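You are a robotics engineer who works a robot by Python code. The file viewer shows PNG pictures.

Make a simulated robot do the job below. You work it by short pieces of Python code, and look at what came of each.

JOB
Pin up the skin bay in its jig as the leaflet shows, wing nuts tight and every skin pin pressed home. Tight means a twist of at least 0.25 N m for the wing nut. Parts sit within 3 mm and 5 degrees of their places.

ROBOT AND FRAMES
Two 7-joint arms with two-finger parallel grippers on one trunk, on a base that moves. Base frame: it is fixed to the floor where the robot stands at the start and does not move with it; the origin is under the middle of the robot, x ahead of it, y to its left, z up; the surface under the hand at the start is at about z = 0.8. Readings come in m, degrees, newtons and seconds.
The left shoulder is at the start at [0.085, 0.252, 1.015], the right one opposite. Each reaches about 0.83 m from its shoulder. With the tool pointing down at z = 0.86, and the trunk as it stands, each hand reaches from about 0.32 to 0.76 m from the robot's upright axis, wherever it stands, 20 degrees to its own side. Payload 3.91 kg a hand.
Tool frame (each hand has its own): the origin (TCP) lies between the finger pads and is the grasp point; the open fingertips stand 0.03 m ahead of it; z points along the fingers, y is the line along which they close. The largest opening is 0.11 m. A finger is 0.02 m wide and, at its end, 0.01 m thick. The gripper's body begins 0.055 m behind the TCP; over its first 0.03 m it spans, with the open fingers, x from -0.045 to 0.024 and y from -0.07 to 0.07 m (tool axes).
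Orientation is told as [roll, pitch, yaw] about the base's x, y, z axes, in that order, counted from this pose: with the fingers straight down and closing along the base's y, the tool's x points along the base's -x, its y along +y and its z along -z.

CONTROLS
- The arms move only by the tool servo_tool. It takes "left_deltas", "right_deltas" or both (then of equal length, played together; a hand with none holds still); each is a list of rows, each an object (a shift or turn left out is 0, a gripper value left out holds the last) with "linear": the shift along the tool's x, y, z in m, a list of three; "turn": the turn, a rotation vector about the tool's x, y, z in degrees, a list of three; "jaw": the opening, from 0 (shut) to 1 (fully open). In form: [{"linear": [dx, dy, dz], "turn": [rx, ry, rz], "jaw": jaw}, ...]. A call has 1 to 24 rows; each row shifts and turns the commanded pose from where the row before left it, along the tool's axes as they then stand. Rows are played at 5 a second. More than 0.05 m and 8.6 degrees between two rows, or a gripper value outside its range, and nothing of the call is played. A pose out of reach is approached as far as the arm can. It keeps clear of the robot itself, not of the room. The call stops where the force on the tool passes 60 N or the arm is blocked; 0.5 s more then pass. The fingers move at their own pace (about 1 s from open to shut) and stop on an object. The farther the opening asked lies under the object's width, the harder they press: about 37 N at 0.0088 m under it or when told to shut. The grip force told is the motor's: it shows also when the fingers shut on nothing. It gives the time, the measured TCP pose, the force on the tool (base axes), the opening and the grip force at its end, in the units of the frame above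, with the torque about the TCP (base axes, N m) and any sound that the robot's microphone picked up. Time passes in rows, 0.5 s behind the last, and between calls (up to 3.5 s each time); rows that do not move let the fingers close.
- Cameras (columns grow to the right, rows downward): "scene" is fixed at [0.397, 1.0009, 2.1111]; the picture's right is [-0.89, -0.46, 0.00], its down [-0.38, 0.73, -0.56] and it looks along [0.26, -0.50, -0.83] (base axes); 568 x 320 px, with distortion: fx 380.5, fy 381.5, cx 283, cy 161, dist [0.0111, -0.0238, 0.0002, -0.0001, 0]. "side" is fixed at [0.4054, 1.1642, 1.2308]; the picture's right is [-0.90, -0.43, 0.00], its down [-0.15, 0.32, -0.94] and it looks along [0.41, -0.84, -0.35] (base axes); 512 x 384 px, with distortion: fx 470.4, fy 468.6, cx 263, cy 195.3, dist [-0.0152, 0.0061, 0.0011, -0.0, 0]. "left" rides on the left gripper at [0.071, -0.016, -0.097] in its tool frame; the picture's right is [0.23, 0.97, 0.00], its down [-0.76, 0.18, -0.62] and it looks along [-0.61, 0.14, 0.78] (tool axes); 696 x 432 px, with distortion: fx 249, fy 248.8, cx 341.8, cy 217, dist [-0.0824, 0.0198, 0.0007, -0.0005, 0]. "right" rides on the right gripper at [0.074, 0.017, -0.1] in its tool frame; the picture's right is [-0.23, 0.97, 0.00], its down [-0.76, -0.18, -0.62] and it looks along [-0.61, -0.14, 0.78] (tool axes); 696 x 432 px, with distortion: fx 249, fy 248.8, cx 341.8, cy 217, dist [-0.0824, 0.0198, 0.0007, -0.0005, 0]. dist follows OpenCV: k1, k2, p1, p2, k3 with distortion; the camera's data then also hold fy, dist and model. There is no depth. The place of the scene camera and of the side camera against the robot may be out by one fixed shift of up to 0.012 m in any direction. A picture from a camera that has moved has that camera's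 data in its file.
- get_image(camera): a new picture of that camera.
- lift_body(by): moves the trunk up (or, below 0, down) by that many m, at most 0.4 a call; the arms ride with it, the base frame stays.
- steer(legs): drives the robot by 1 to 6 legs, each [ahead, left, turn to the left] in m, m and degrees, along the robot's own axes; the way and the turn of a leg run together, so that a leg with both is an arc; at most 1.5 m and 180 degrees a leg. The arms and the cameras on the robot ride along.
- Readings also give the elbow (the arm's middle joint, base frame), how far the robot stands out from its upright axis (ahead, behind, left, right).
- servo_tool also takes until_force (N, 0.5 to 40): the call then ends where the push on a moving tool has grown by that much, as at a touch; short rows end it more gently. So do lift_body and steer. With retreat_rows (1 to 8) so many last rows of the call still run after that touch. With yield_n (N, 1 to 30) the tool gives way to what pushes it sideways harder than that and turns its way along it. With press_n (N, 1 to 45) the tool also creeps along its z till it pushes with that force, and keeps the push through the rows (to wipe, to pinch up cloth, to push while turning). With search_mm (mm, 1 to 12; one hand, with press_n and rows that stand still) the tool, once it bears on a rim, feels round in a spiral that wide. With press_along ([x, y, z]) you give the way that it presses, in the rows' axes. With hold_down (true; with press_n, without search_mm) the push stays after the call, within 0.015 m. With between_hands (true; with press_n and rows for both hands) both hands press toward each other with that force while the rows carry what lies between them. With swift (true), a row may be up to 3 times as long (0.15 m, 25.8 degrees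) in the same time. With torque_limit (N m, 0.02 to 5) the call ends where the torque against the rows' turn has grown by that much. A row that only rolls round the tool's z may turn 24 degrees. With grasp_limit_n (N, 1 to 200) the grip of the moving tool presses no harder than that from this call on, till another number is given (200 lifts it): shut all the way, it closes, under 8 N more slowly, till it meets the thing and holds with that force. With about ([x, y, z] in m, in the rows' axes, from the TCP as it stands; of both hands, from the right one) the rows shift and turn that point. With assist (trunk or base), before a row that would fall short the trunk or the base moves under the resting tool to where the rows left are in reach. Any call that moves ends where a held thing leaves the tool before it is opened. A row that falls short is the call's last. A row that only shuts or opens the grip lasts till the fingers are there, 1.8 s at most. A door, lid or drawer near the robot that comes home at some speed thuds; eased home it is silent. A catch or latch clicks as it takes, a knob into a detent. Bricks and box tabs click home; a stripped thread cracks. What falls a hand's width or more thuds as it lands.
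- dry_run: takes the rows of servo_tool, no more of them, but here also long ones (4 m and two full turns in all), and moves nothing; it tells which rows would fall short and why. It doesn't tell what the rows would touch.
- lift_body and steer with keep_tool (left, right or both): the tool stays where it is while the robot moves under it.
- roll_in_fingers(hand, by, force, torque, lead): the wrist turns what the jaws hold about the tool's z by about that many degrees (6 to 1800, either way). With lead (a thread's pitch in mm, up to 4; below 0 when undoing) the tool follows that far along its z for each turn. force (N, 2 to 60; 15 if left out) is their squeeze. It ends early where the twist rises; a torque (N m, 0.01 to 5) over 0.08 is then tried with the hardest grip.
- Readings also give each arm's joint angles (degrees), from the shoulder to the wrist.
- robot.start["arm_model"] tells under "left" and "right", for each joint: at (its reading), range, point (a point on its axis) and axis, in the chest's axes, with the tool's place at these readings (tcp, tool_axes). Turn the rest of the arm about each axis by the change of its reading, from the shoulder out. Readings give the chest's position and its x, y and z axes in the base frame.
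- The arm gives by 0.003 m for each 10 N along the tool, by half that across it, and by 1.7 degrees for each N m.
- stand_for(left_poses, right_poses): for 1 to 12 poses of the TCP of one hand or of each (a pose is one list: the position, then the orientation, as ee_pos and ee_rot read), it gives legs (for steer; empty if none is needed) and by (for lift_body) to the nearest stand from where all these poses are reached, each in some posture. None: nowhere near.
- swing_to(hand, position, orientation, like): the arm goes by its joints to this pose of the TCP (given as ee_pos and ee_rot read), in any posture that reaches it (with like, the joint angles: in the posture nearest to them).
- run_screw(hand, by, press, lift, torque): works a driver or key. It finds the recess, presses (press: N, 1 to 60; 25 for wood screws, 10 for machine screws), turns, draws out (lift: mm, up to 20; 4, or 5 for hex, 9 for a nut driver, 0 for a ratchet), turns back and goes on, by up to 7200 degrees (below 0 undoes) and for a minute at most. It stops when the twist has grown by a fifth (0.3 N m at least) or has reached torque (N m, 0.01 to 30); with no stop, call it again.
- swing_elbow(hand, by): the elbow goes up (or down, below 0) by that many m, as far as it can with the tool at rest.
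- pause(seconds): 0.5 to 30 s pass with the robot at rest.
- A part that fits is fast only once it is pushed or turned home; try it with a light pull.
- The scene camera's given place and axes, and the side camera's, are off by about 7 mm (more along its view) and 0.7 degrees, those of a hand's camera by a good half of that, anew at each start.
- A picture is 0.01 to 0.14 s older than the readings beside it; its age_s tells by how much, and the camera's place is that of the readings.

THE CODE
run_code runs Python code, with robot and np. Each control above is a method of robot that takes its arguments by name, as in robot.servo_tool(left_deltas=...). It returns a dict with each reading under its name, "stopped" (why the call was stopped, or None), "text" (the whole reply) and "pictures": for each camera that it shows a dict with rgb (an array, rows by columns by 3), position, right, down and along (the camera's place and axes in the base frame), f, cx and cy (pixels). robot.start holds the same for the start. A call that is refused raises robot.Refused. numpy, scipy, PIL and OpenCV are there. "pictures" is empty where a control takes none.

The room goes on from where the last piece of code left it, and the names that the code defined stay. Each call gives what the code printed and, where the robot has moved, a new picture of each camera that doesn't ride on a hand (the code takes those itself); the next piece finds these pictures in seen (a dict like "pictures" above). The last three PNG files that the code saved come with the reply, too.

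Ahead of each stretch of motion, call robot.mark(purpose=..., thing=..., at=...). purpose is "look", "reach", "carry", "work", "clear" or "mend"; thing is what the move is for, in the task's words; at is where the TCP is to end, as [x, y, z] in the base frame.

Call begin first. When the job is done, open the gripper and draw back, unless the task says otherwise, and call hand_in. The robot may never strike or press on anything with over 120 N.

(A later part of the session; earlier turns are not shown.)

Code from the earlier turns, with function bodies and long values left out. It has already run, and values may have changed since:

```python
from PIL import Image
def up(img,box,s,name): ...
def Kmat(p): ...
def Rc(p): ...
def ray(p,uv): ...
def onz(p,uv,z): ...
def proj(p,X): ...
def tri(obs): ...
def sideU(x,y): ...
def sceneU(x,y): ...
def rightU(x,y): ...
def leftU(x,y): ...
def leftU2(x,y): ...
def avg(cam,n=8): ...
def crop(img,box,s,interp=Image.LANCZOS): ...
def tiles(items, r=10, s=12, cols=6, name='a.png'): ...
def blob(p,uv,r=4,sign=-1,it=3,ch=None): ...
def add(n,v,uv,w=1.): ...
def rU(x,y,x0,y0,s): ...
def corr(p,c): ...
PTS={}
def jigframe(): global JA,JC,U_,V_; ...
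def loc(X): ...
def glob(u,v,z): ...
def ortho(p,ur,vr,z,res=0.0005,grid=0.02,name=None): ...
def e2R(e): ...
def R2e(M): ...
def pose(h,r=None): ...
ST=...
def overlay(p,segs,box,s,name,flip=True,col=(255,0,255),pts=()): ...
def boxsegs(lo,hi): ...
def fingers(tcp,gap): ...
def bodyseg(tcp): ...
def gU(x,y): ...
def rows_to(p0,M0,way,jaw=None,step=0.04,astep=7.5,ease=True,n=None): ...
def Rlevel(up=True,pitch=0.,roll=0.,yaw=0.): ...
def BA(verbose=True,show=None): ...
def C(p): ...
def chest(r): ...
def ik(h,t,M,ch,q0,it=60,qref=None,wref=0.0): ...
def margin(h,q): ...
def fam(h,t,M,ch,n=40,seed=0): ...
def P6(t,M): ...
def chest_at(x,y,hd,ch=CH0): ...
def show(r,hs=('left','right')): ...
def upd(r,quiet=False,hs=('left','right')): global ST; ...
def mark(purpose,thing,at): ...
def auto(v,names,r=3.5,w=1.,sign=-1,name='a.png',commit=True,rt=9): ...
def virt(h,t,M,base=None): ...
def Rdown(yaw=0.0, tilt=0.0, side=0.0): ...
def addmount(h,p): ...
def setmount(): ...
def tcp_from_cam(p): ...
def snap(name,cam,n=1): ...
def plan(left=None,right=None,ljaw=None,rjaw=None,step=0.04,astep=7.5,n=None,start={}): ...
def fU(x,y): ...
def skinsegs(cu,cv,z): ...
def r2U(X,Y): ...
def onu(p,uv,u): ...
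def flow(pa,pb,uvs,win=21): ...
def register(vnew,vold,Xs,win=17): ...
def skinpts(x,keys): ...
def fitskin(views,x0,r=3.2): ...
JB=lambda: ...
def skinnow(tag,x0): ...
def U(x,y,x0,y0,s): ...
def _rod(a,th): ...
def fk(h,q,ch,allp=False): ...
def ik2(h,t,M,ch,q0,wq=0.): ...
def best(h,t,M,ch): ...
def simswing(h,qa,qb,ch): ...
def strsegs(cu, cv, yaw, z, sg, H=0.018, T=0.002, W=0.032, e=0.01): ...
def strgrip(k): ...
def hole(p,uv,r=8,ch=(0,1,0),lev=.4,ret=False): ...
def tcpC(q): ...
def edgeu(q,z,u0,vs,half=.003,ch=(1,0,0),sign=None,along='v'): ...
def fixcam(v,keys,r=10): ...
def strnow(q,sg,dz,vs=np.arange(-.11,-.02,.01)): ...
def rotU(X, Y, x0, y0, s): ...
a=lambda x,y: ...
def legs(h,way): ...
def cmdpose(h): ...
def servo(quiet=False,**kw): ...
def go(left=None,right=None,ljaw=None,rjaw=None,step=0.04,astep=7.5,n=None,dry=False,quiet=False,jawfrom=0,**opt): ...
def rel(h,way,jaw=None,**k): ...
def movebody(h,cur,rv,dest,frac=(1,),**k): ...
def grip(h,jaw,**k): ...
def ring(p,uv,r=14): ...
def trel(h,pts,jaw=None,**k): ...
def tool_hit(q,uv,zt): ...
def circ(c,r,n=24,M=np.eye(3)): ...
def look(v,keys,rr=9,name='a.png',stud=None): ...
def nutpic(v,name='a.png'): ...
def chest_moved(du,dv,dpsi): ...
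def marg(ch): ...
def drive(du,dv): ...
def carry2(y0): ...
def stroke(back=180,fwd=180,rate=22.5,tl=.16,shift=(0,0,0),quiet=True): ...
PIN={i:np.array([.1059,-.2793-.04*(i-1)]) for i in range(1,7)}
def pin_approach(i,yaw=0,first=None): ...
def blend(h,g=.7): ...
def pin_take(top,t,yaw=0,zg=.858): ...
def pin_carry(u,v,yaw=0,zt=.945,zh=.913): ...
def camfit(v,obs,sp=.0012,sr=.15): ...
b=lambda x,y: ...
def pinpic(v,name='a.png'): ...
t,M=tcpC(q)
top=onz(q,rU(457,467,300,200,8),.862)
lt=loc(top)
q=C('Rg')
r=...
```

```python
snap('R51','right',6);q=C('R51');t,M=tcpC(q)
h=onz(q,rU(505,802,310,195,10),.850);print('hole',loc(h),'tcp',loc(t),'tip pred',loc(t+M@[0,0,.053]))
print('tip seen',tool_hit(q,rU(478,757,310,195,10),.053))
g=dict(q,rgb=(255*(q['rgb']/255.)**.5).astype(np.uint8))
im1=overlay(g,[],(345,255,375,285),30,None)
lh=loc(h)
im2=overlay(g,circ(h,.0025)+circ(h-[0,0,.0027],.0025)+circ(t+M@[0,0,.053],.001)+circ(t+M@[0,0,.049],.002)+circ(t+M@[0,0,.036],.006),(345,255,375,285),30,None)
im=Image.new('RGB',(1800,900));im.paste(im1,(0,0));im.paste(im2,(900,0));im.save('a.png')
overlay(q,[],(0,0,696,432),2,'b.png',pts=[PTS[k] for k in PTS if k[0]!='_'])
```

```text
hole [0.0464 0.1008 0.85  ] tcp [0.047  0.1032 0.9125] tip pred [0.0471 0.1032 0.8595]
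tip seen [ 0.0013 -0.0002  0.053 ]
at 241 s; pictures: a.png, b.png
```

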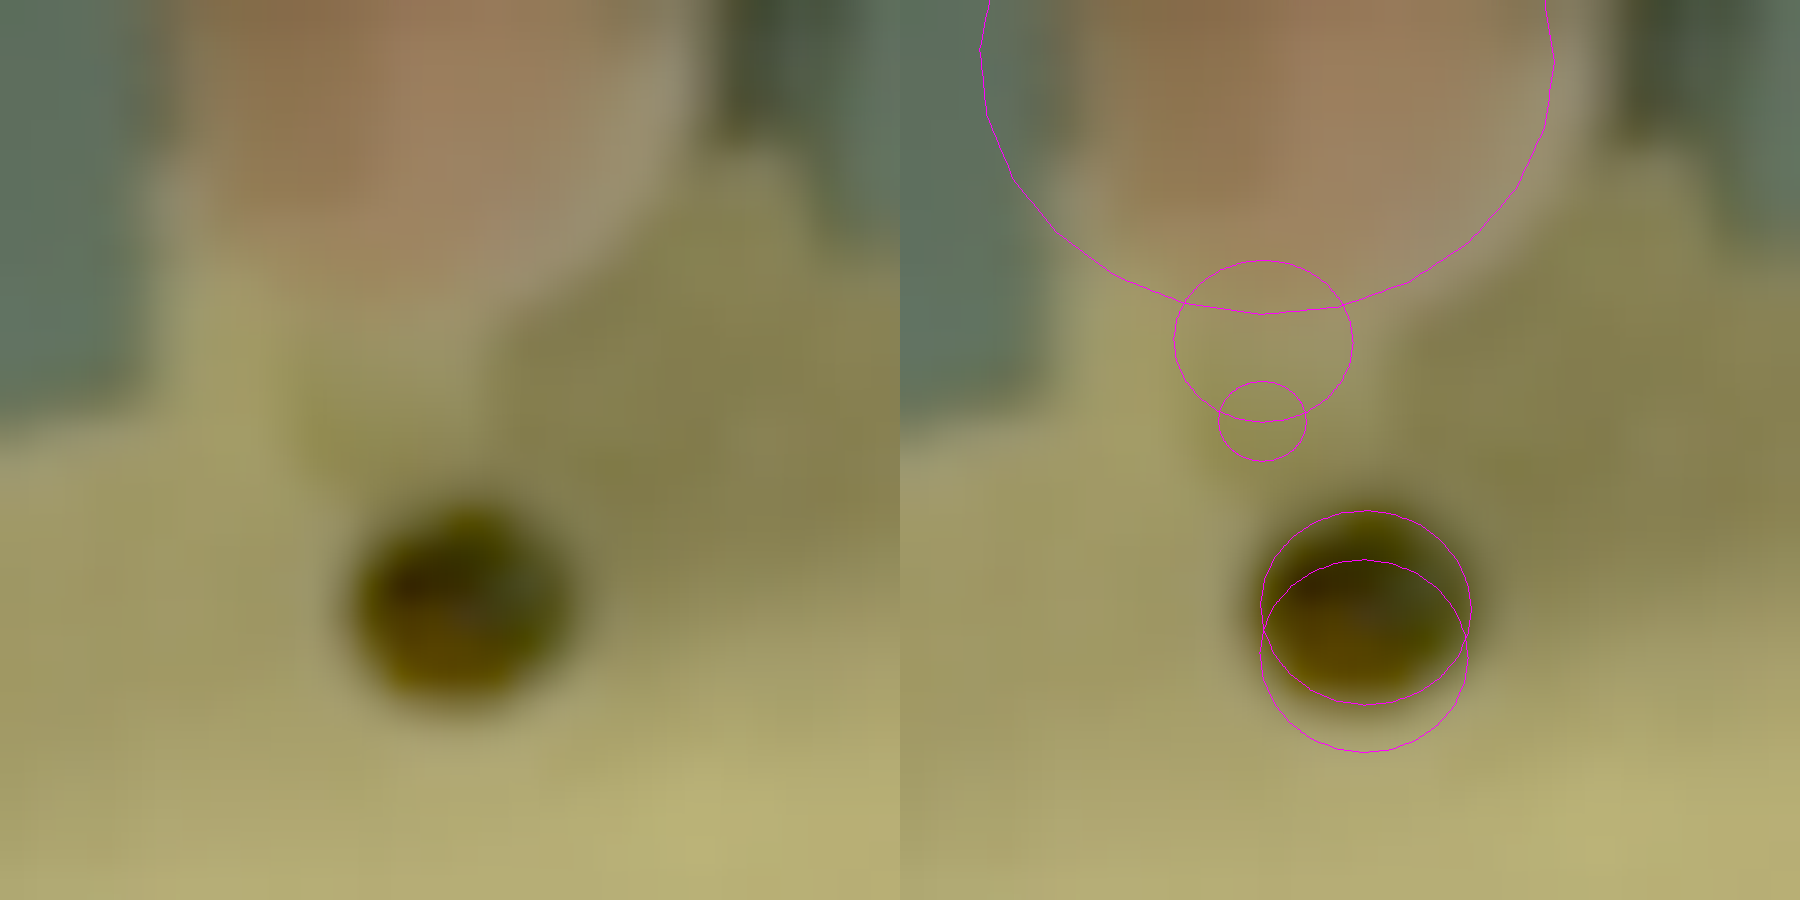

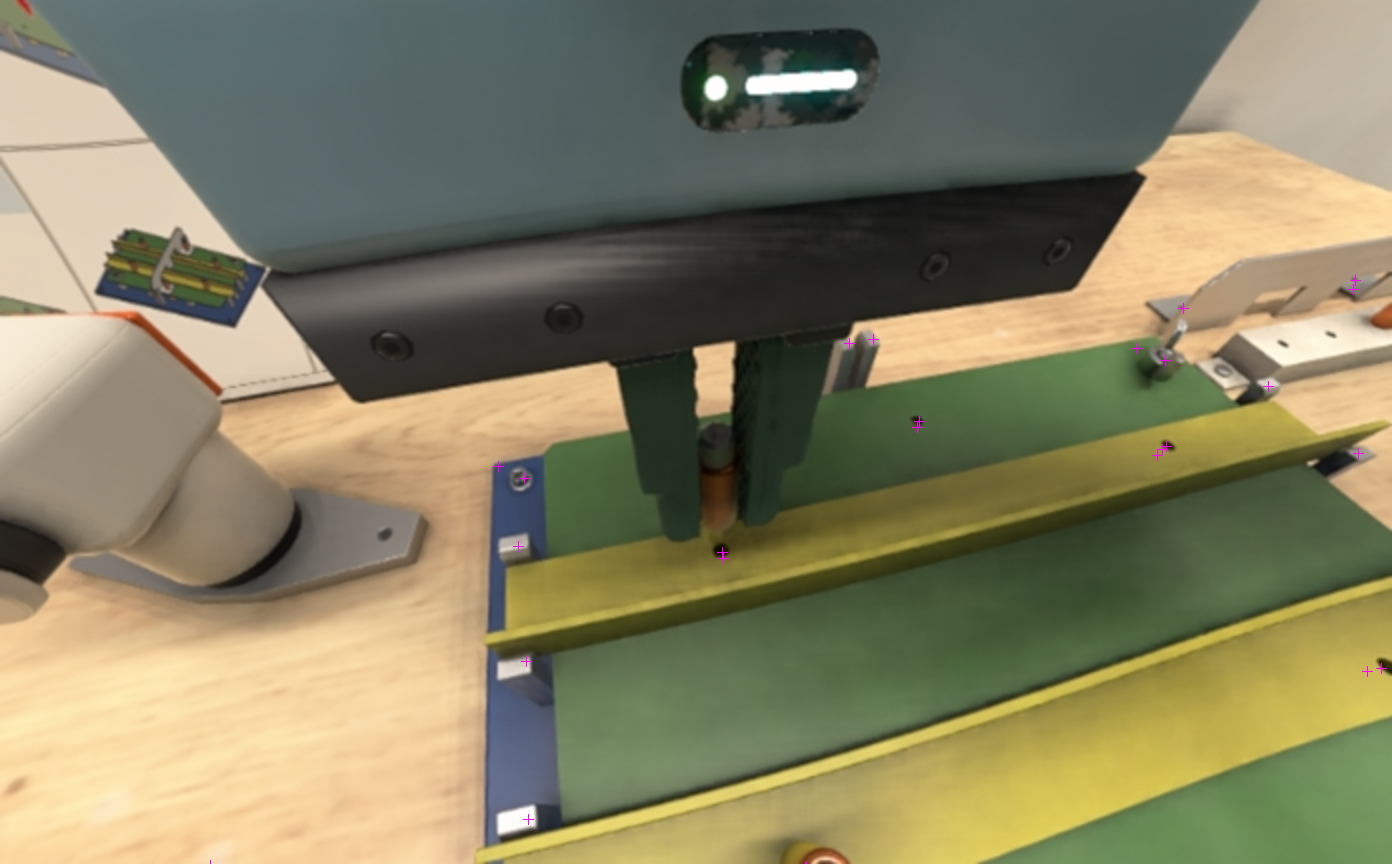

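```python
try:
    q2,it=fixcam('R51',['jsFM','bFL'],4);print(loc(tcpC(q2)[0]),it)
except Exception as e: print(e)
r=rel('right',[(-.0005,-.0007,-.003),(-.0005,-.0007,-.007)],step=.004,until_force=5)
snap('R52','right',6);q=C('R52');t,M=tcpC(q);print(loc(t))
g=dict(q,rgb=(255*(q['rgb']/255.)**.5).astype(np.uint8))
im1=overlay(g,[],(345,255,375,285),30,None)
im2=overlay(g,circ(t+M@[0,0,.053],.001)+circ(t+M@[0,0,.049],.002)+circ(t+M@[0,0,.036],.006)+circ(t+M@[0,0,t[2]-.85],.0025),(345,255,375,285),30,None)
im=Image.new('RGB',(1800,900));im.paste(im1,(0,0));im.paste(im2,(900,0));im.save('a.png')
```

```text
cam fix [-0.5 -1.1 -1.3] [ 0.05 -0.02 -0.18] res px [ 0.1  0.6 -0.1 -0.6]
[0.0452 0.1031 0.9127] [('jsFM[1.1 0.6]', {'position': array([0.722 , 0.2382, 1.0123]), 'right': array([ 0.479 ,  0.8778, -0.0014]), 'down': array([ 0.6865, -0.3735,  0.6238]), 'along': array([ 0.5471, -0.2997, -0.7815]), 'f': 249.0, 'cx': 341.8, 'cy': 217.0, 'fy': 248.8, 'dist': array([-0.0824,  0.0198,  0.0007, -0.0005,  0.    ]), 'model': 'radial', 'age_s': 0.051, 'rgb': array([[[113, 148,  93],
        [112, 147,  93],
        [111, 147,  92],
        ...,
        [253, 218, 162],
        [252, 218, 162],
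        [252, 217, 161]],

       [[113, 147,  92],
        [113, 147,  93],
        [112, 147,  92],
        ...,
        [253, 218, 162],
        [252, 217, 161],
        [252, 216, 160]],

       [[113, 148,  92],
        [113, 147,  92],
        [112, 147,  92],
        ...,
        [252, 217, 161],
        [252, 217, 160],
        [252, 216, 160]],

       ...,

       [[196, 183, 163],
        [195, 182, 163],
        [195, 182, 163],
        ...,
        [128, 137, 101],
        [128, 137, 101],
        [128, 138, 102]],

       [[195, 182, 163],
        [195, 182, 163],
        [195, 182, 163],
        ...,
        [128, 137, 100],
        [128, 137, 101],
        [128, 137, 101]],

       [[195, 182, 163],
        [195, 182, 163],
        [195, 182, 163],
        ...,
        [129, 137, 101],
        [128, 137, 101],
        [128, 138, 101]]], shape=(432, 696, 3), dtype=uint8), 'cam': 'right', 'tcp': (array([0.7889, 0.2019, 0.9125]), array([[-0.9638,  0.2666,  0.0017],
       [ 0.2666,  0.9638, -0.0012],
       [-0.0019, -0.0007, -1.    ]])), 'tcp_read': (array([0.7892, 0.2017, 0.9124]), array([[-0.9632,  0.2689,  0.0012],
       [ 0.2689,  0.9632, -0.0022],
       [-0.0017, -0.0017, -1.    ]])), 'gap': 0.0116}, (np.float64(236.65293409437962), np.float64(221.14190233840384))), ('bFL[1.1 2.8]', {'position': array([0.722 , 0.2382, 1.0123]), 'right': array([ 0.479 ,  0.8778, -0.0014]), 'down': array([ 0.6865, -0.3735,  0.6238]), 'along': array([ 0.5471, -0.2997, -0.7815]), 'f': 249.0, 'cx': 341.8, 'cy': 217.0, 'fy': 248.8, 'dist': array([-0.0824,  0.0198,  0.0007, -0.0005,  0.    ]), 'model': 'radial', 'age_s': 0.051, 'rgb': array([[[113, 148,  93],
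        [112, 147,  93],
        [111, 147,  92],
        ...,
        [253, 218, 162],
        [252, 218, 162],
        [252, 217, 161]],

       [[113, 147,  92],
        [113, 147,  93],
        [112, 147,  92],
        ...,
        [253, 218, 162],
        [252, 217, 161],
        [252, 216, 160]],

       [[113, 148,  92],
        [113, 147,  92],
        [112, 147,  92],
        ...,
        [252, 217, 161],
        [252, 217, 160],
        [252, 216, 160]],

       ...,

       [[196, 183, 163],
        [195, 182, 163],
        [195, 182, 163],
        ...,
        [128, 137, 101],
        [128, 137, 101],
        [128, 138, 102]],

       [[195, 182, 163],
        [195, 182, 163],
        [195, 182, 163],
        ...,
        [128, 137, 100],
        [128, 137, 101],
        [128, 137, 101]],

       [[195, 182, 163],
        [195, 182, 163],
        [195, 182, 163],
        ...,
        [129, 137, 101],
        [128, 137, 101],
        [128, 138, 101]]], shape=(432, 696, 3), dtype=uint8), 'cam': 'right', 'tcp': (array([0.7889, 0.2019, 0.9125]), array([[-0.9638,  0.2666,  0.0017],
       [ 0.2666,  0.9638, -0.0012],
       [-0.0019, -0.0007, -1.    ]])), 'tcp_read': (array([0.7892, 0.2017, 0.9124]), array([[-0.9632,  0.2689,  0.0012],
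       [ 0.2689,  0.9632, -0.0022],
       [-0.0017, -0.0017, -1.    ]])), 'gap': 0.0116}, (np.float64(334.60222094639306), np.float64(154.58633460873165)))]
t=242.4 stop=None
 right: loc[0.0466 0.0994 0.9057] rot[-0.1, -0.1, -15.5] F[0.5, -0.3, 0.2] M[-0.02, 0.0, 0.0] gap 0.0116 grip 36.9 q[-25.2, 135.4, 66.1, 108.7, 109.1, -81.7, 73.9]
 right joints allow a turn about the tool's z of: [100.0, -250.0]
   right off command (mm) [ 1.1 -0.4 -0.3] [-0.1  -0.1  -0.05]
[0.0473 0.1008 0.9061]
at 242 s; pictures: scene, side, a.png
```

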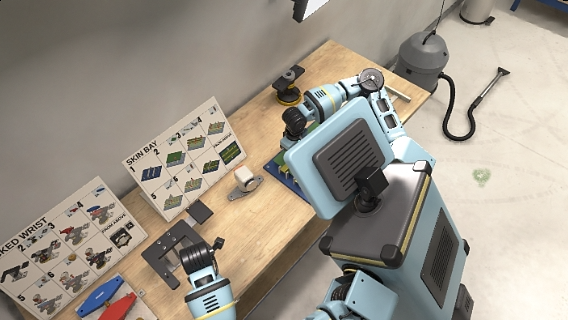

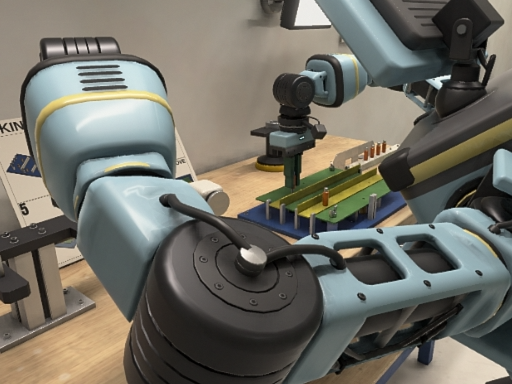

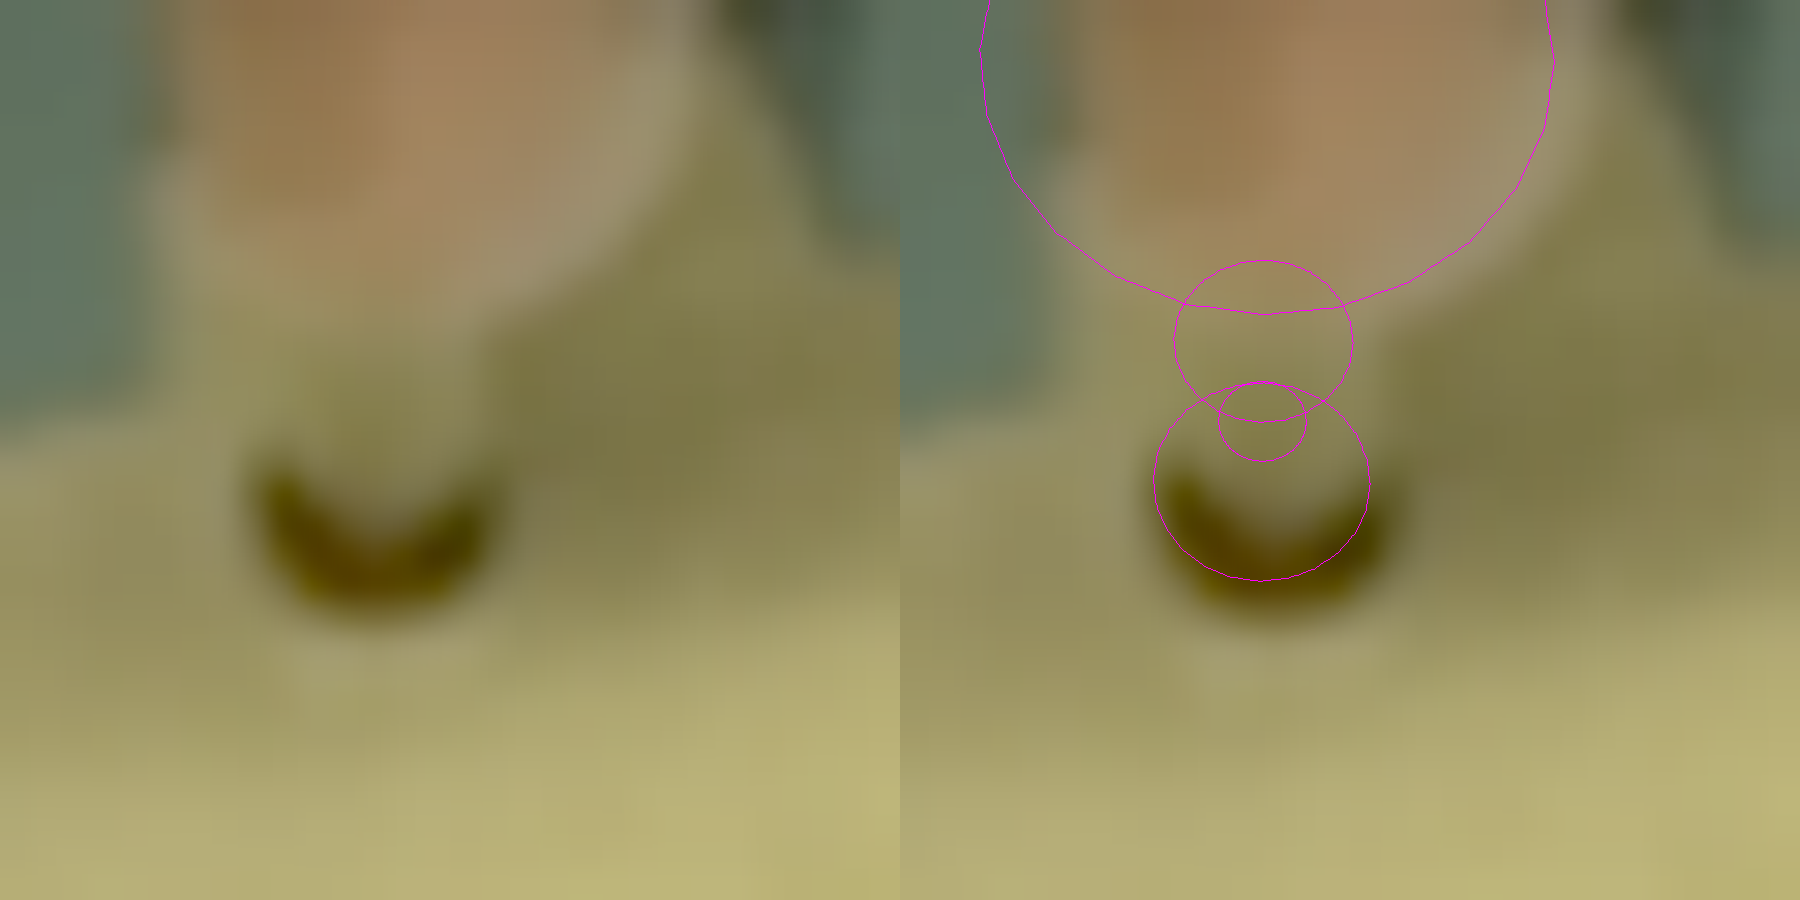

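```python
mark('work','skin pin',glob(.046,.1005,.886))
c=loc(cmdpose('right')[0]);dz=.877-c[2]
r=rel('right',[(-.0005,.0006,-.0015),(-.0006,.0014,-.004),(-.0006,.0014,dz)],step=.002,until_force=15)
print(r['text'][-400:])
pinpic('R53')
```

```text
t=246.1 stop=stopped in row 16 (right hand): the force on the tool changed by as much as was asked; the commanded pose now lies on the row's line, as far along as the tool got
 right: loc[0.0461 0.1013 0.886 ] rot[-0.3, 0.1, -15.5] F[-2.1, -1.3, 0.2] M[-0.06, 0.1, -0.02] gap 0.0116 grip 37.5 q[-26.5, 135.9, 64.5, 109.2, 107.6, -79.5, 74.5]
 right joints allow a turn about the tool's z of: [100.0, -250.0]
 heard: snap
 stopped in row 16 (right hand): the force on the tool changed by as much as was asked; the commanded pose now lies on the row's line, as far along as the tool got
0.274, 0.241]
robot x, y, heading: [0.2865, 0.421, 0.0]
stands out: [0.55, 0.319, 0.608, 0.54]
chest position: [0.3578, 0.4192, 1.0247]
chest axes: [[0.8195, 0.0013, -0.5731], [-0.0015, 1.0, 0.0001], [0.5731, 0.0008, 0.8195]]
heard: snap
stopped in row 16 (right hand): the force on the tool changed by as much as was asked; the commanded pose now lies on the row's line, as far along as the tool got
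cam tcp [0.0465 0.101  0.8872]
at 246 s; pictures: scene, side, a.png
```

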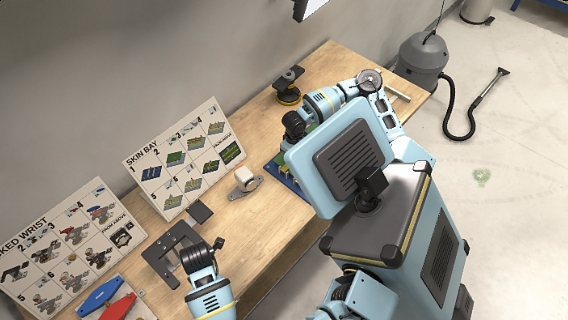

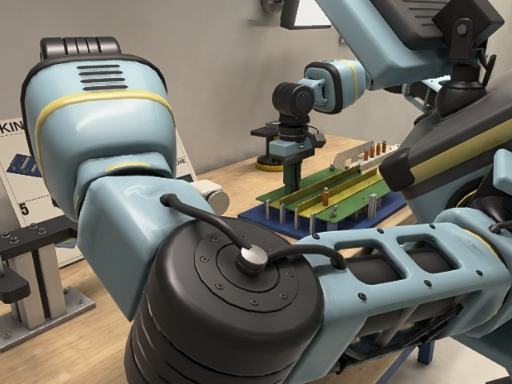

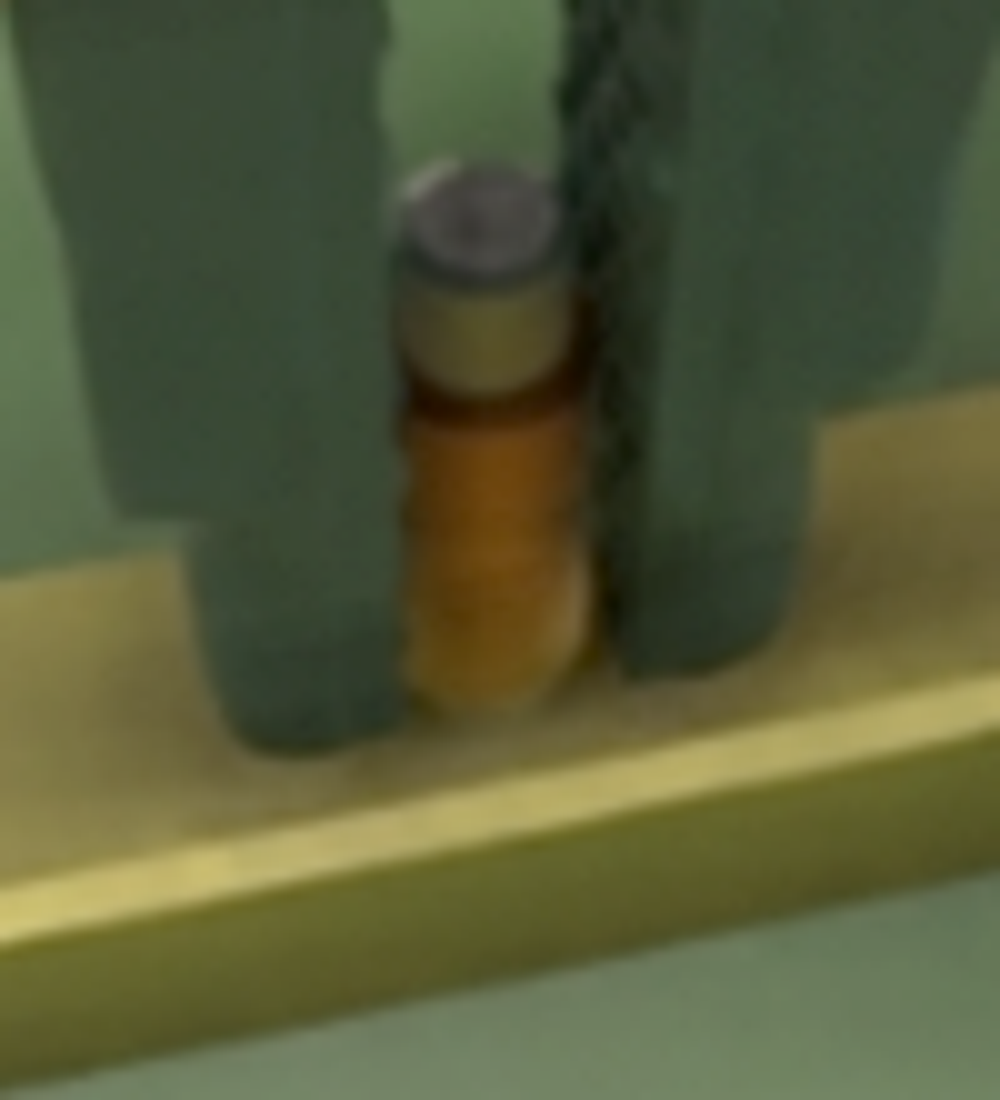

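```python
mark('clear','skin pin',glob(.046,.1005,.925))
r=grip('right',.22,quiet=True)
r=pin_approach(3,first=.925)
snap('R54','right',2);q=C('R54');t,M=tcpC(q);print(loc(t))
overlay(q,[],(300,200,410,300),8,'a.png',pts=[glob(*PIN[3],.862)])
overlay(q,[],(0,0,696,432),2,'b.png')
```

```text
t=250.3 stop=None
 right: loc[ 0.1066 -0.3604  0.8975] rot[0.1, 0.0, -15.6] F[-0.3, 0.4, 0.5] M[0.02, -0.03, -0.02] gap 0.0235 grip 0.1 q[-13.0, 96.9, 55.5, 70.8, 92.1, -98.4, 2.0]
 right joints allow a turn about the tool's z of: [170.0, -170.0]
   right off command (mm) [ 0.7 -1.1 -1.5] [ 0.1  -0.   -0.15]
[ 0.1062 -0.3592  0.8979]
at 250 s; pictures: scene, side, a.png, b.png
```

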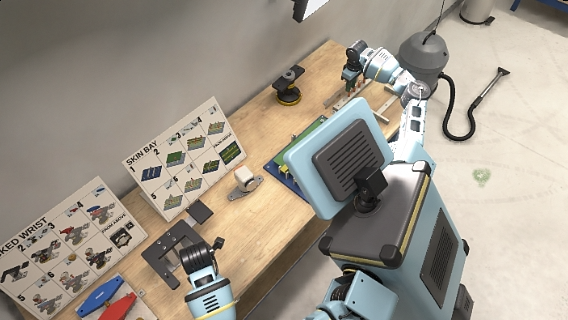

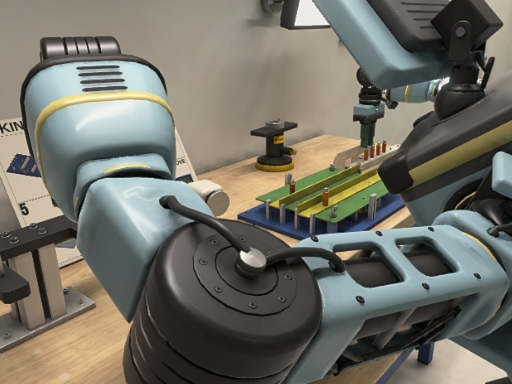

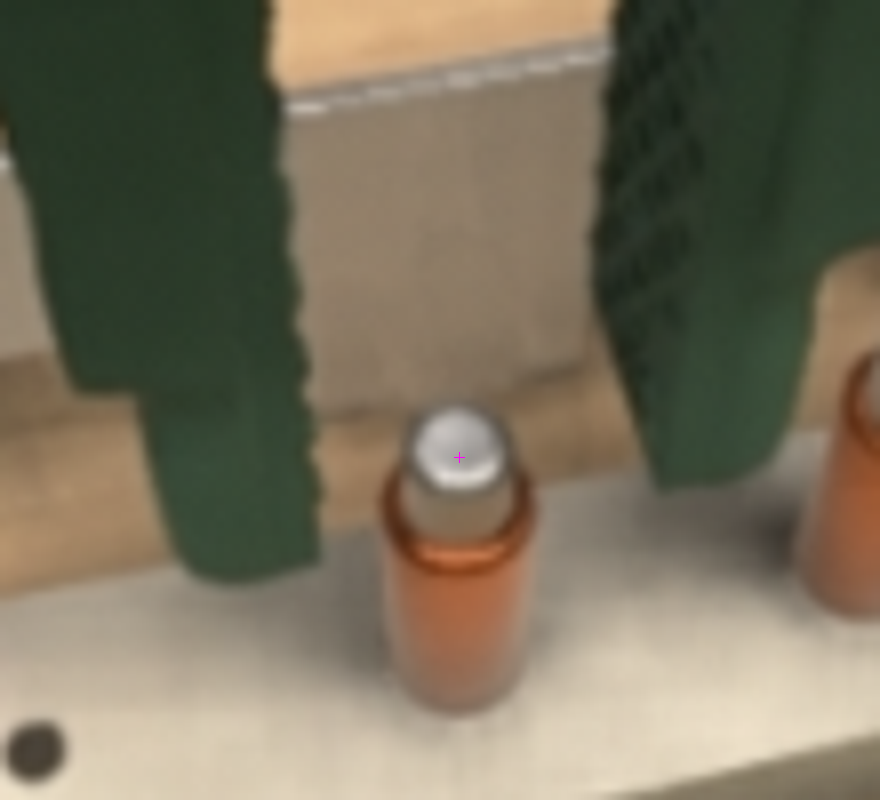

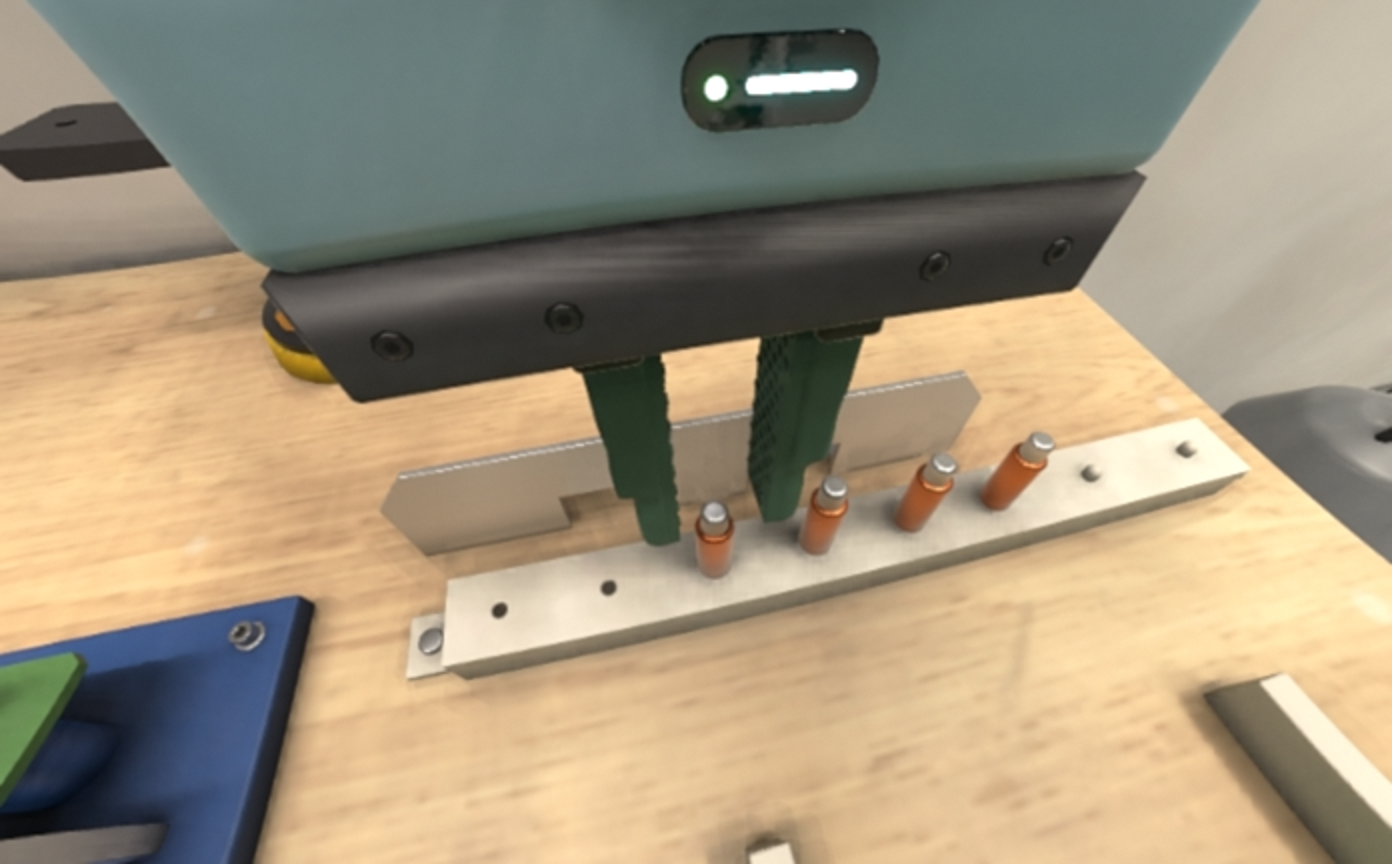

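```python
top=onz(q,rU(459,447,300,200,8),.862);print(loc(top))
r=pin_take(top,t)
q=C('Rg');overlay(dict(q,rgb=(255*(q['rgb']/255.)**.7).astype(np.uint8)),[],(310,195,410,305),6,'b.png')
if abs(ST['right_finger_gap']-.0116)<.0008:
    mark('carry','skin pin',glob(-.0457,-.0996,.886))
    r=trel('right',[(0,0,-.024)],step=.012,until_force=12)
    if not r['stopped']:
        r=pin_carry(-.0462,-.0996,zt=.948,zh=.911)
        pinpic('R55')
```

```text
[ 0.1068 -0.3595  0.862 ]
t=252.4 stop=None
 right: loc[ 0.1076 -0.3588  0.8582] rot[0.2, -0.1, -15.6] F[-0.2, -1.1, -0.5] M[0.0, -0.02, 0.02] gap 0.0117 grip 36.9 q[-16.1, 95.8, 52.6, 72.0, 93.3, -92.2, 2.4]
 right joints allow a turn about the tool's z of: [170.0, -170.0]
   right off command (mm) [ 1.1  0.7 -0.9] [ 0.2  -0.1  -0.15]
t=253.8 stop=None
 right: loc[ 0.1071 -0.359   0.8816] rot[0.2, -0.1, -15.6] F[-0.5, 0.8, -0.5] M[0.02, 0.04, 0.04] gap 0.0117 grip 36.3 q[-13.3, 96.3, 53.7, 71.6, 92.5, -96.0, 2.3]
 right joints allow a turn about the tool's z of: [170.0, -170.0]
   right off command (mm) [ 0.6  0.6 -1.5] [ 0.2  -0.1  -0.15]
t=256.9 stop=None
 right: loc[-0.0466 -0.0989  0.9103] rot[0.2, -0.1, -15.6] F[0.5, -0.9, -0.5] M[-0.04, -0.04, -0.04] gap 0.0117 grip 36.9 q[-0.5, 93.1, 52.9, 132.4, 103.7, -100.6, 61.5]
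 right joints allow a turn about the tool's z of: [110.0, -230.0]
   right off command (mm) [-0.4  0.7 -0.7] [ 0.2  -0.1  -0.15]
cam tcp [-0.0471 -0.0974  0.9094]
at 257 s; pictures: scene, side, b.png, a.png
```

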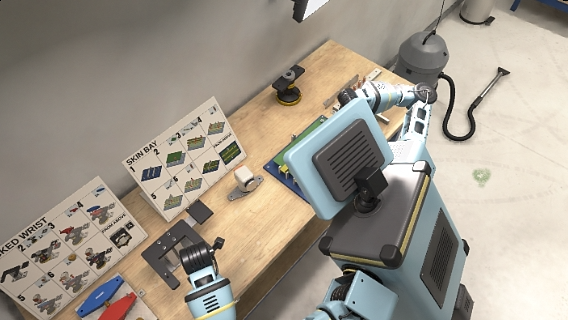

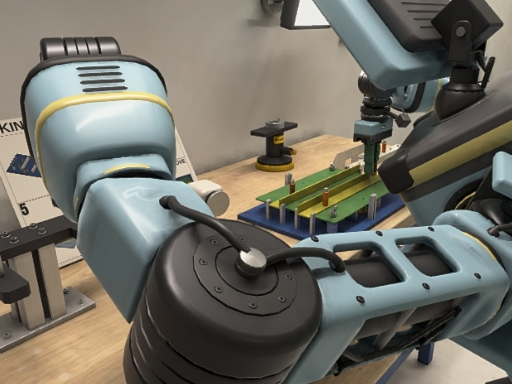

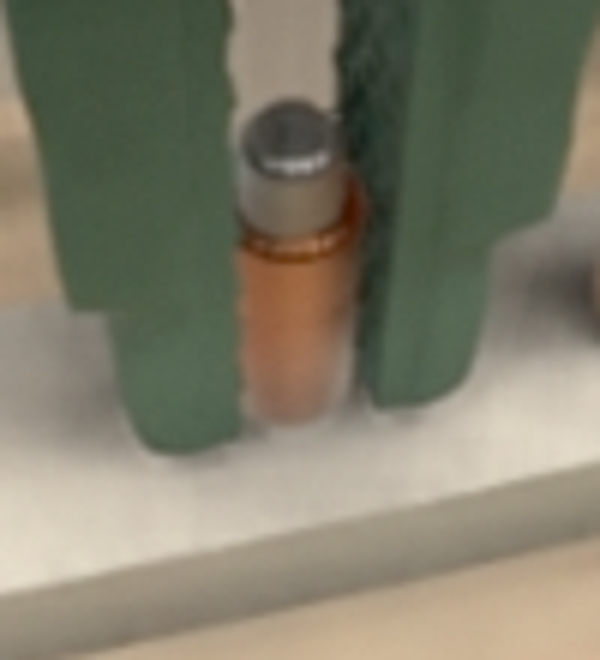

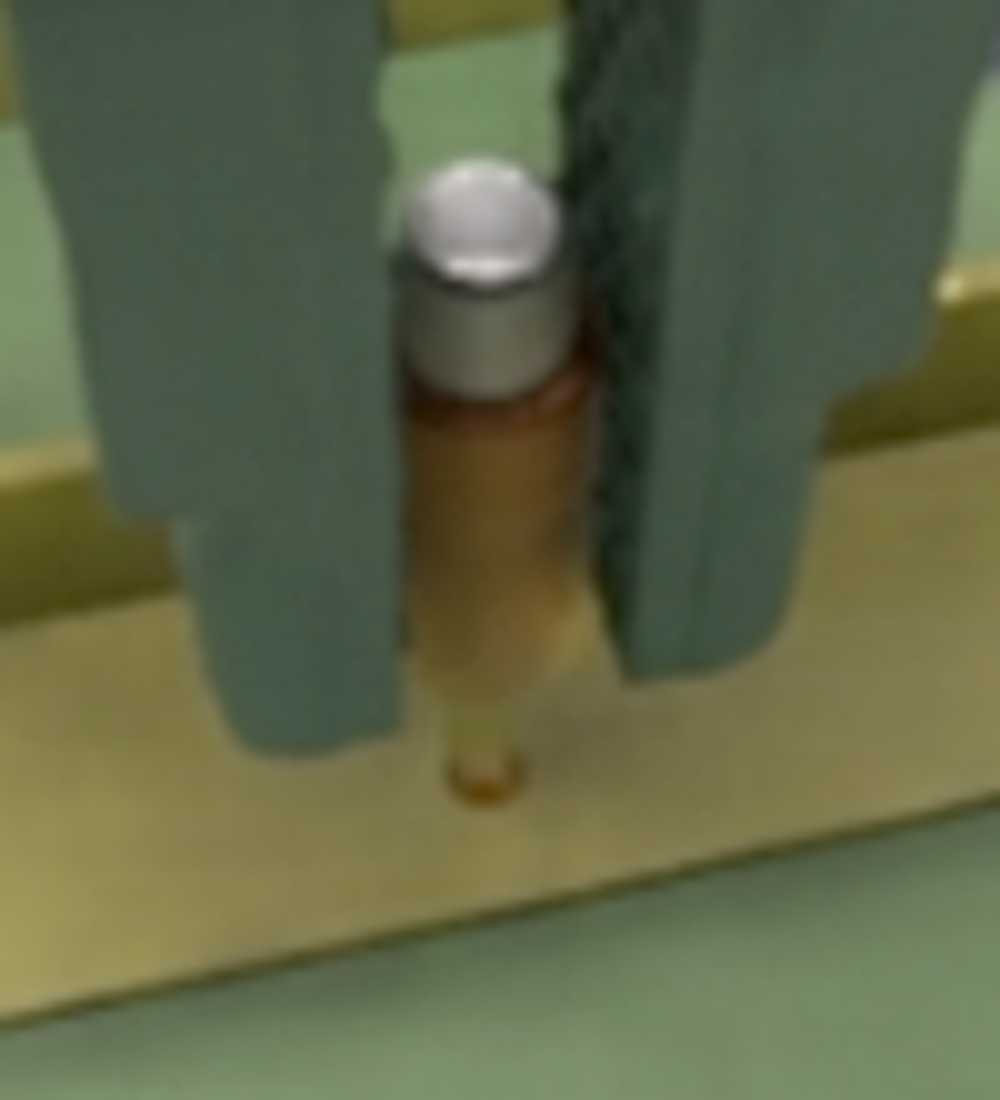

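```python
def zoomtip(v,zs=.85,name='a.png',n=6):
    snap(v,'right',n);q=C(v);t,M=tcpC(q);print('tcp',loc(t))
    g=dict(q,rgb=(255*(q['rgb']/255.)**.6).astype(np.uint8))
    im1=overlay(g,[],(345,255,375,285),30,None)
    im2=overlay(g,circ(t+M@[0,0,.056],.0005)+circ(t+M@[0,0,.036],.006)+circ(t+M@[0,0,t[2]-zs],.0027),(345,255,375,285),30,None)
    im=Image.new('RGB',(1800,900));im.paste(im1,(0,0));im.paste(im2,(900,0));im.save(name)
    return q,t,M
q,t,M=zoomtip('R55')
h=onz(q,rU(485,772,310,195,10),.850);print(loc(h),loc(h)-loc(t+M@[0,0,.057]))
```

```text
tcp [-0.0471 -0.0974  0.9094]
[-0.0467 -0.0983  0.85  ] [ 0.0004 -0.0012 -0.0024]
at 257 s; pictures: a.png
```

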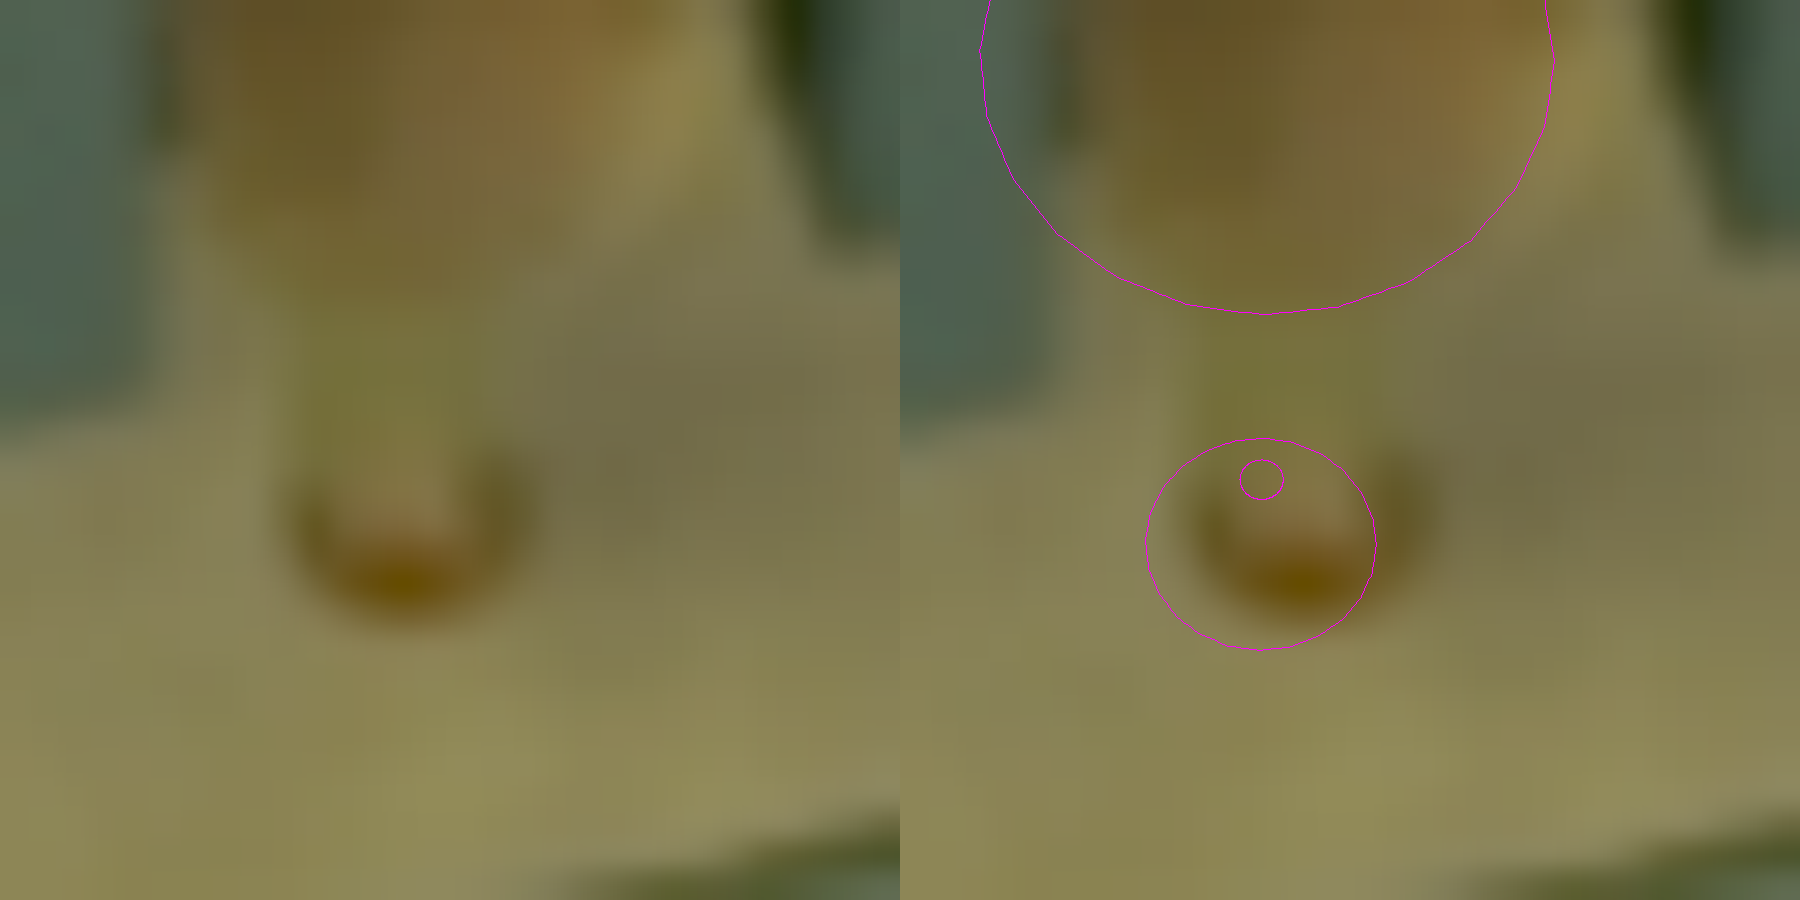

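```python
mark('work','skin pin',glob(-.0457,-.0996,.886))
c=loc(cmdpose('right')[0]);dz=.877-c[2]
r=rel('right',[(.0004,-.0002,-.002),(.0004,-.0002,dz)],step=.002,until_force=15)
pinpic('R56')
```

```text
t=260.9 stop=stopped in row 18 (right hand): the force on the tool changed by as much as was asked; the commanded pose now lies on the row's line, as far along as the tool got
 right: loc[-0.0451 -0.0993  0.8858] rot[0.2, 0.2, -15.5] F[-1.6, 2.4, 0.0] M[0.06, 0.04, 0.06] gap 0.0117 grip 37.2 q[-2.2, 91.9, 50.2, 133.1, 100.2, -98.1, 60.8]
 right joints allow a turn about the tool's z of: [110.0, -230.0]
 heard: snap
 stopped in row 18 (right hand): the force on the tool changed by as much as was asked; the commanded pose now lies on the row's line, as far along as the tool got
cam tcp [-0.0461 -0.0999  0.8865]
at 261 s; pictures: scene, side, a.png
```

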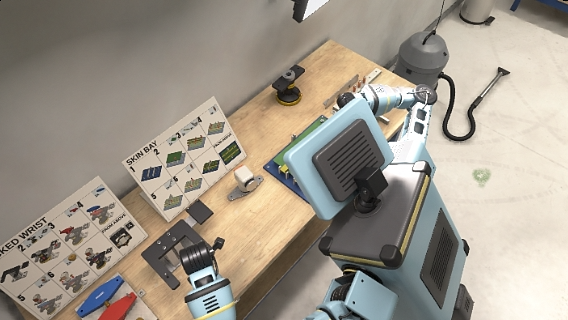

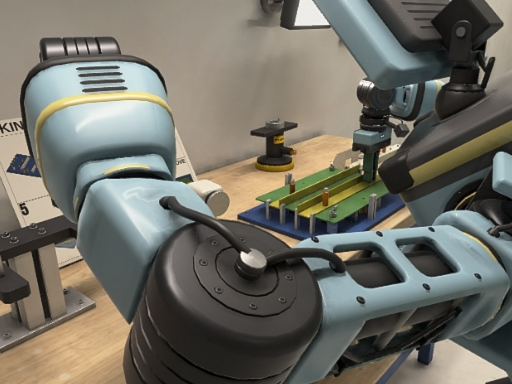

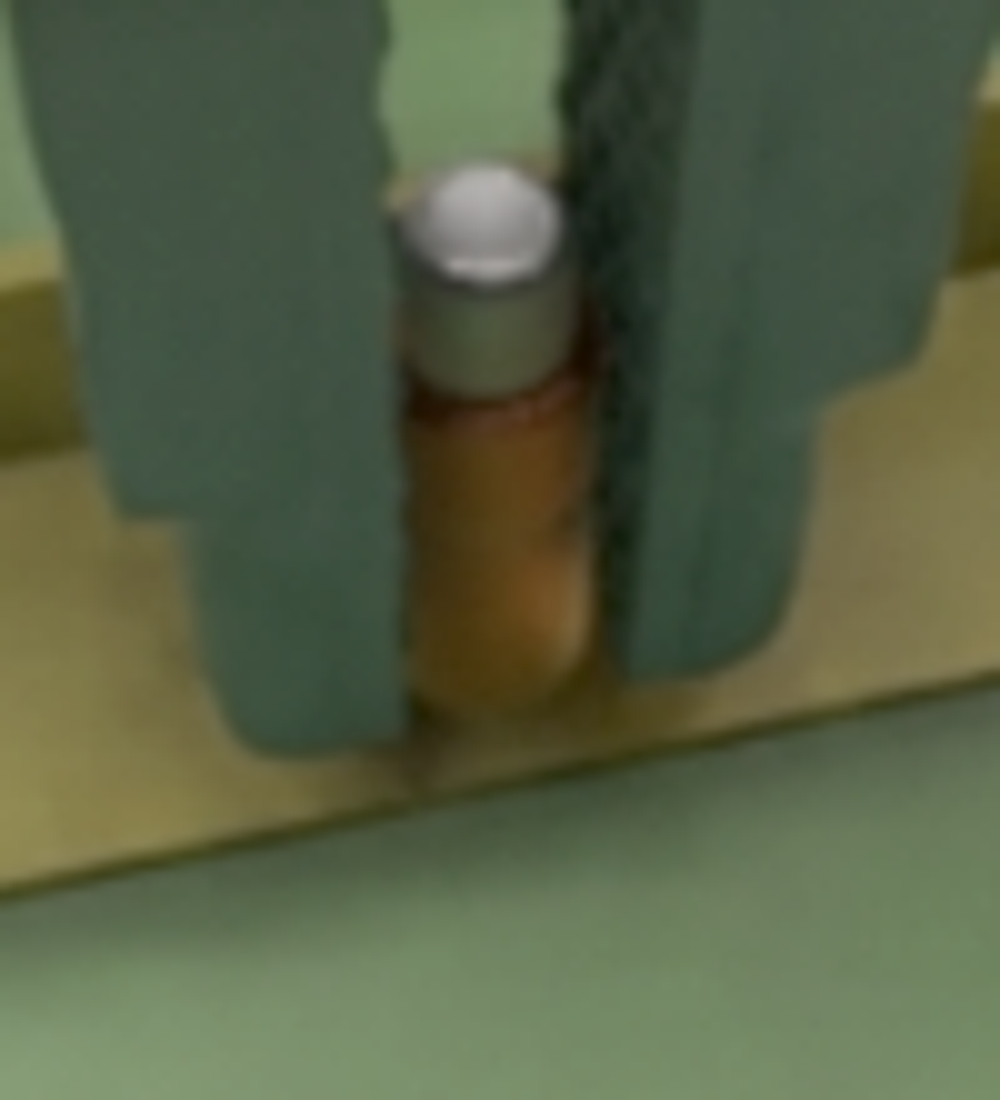

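```python
mark('clear','skin pin',glob(-.0457,-.0996,.925))
r=grip('right',.22,quiet=True)
r=pin_approach(4,first=.925)
snap('R57','right',2);q=C('R57');t,M=tcpC(q);print(loc(t))
overlay(q,[],(300,200,410,300),8,'a.png',pts=[glob(*PIN[4],.862)])
```

```text
t=264.2 stop=None
 right: loc[ 0.1066 -0.397   0.8994] rot[0.1, -0.3, -15.6] F[0.4, -0.7, 0.1] M[-0.01, 0.0, -0.03] gap 0.024 grip 0.0 q[-4.3, 99.2, 42.9, 62.1, 94.9, -95.9, -6.0]
 right joints allow a turn about the tool's z of: [170.0, -160.0]
   right off command (mm) [0.7 2.3 0.4] [ 0.1  -0.3  -0.15]
[ 0.1071 -0.3971  0.9005]
at 264 s; pictures: scene, side, a.png
```

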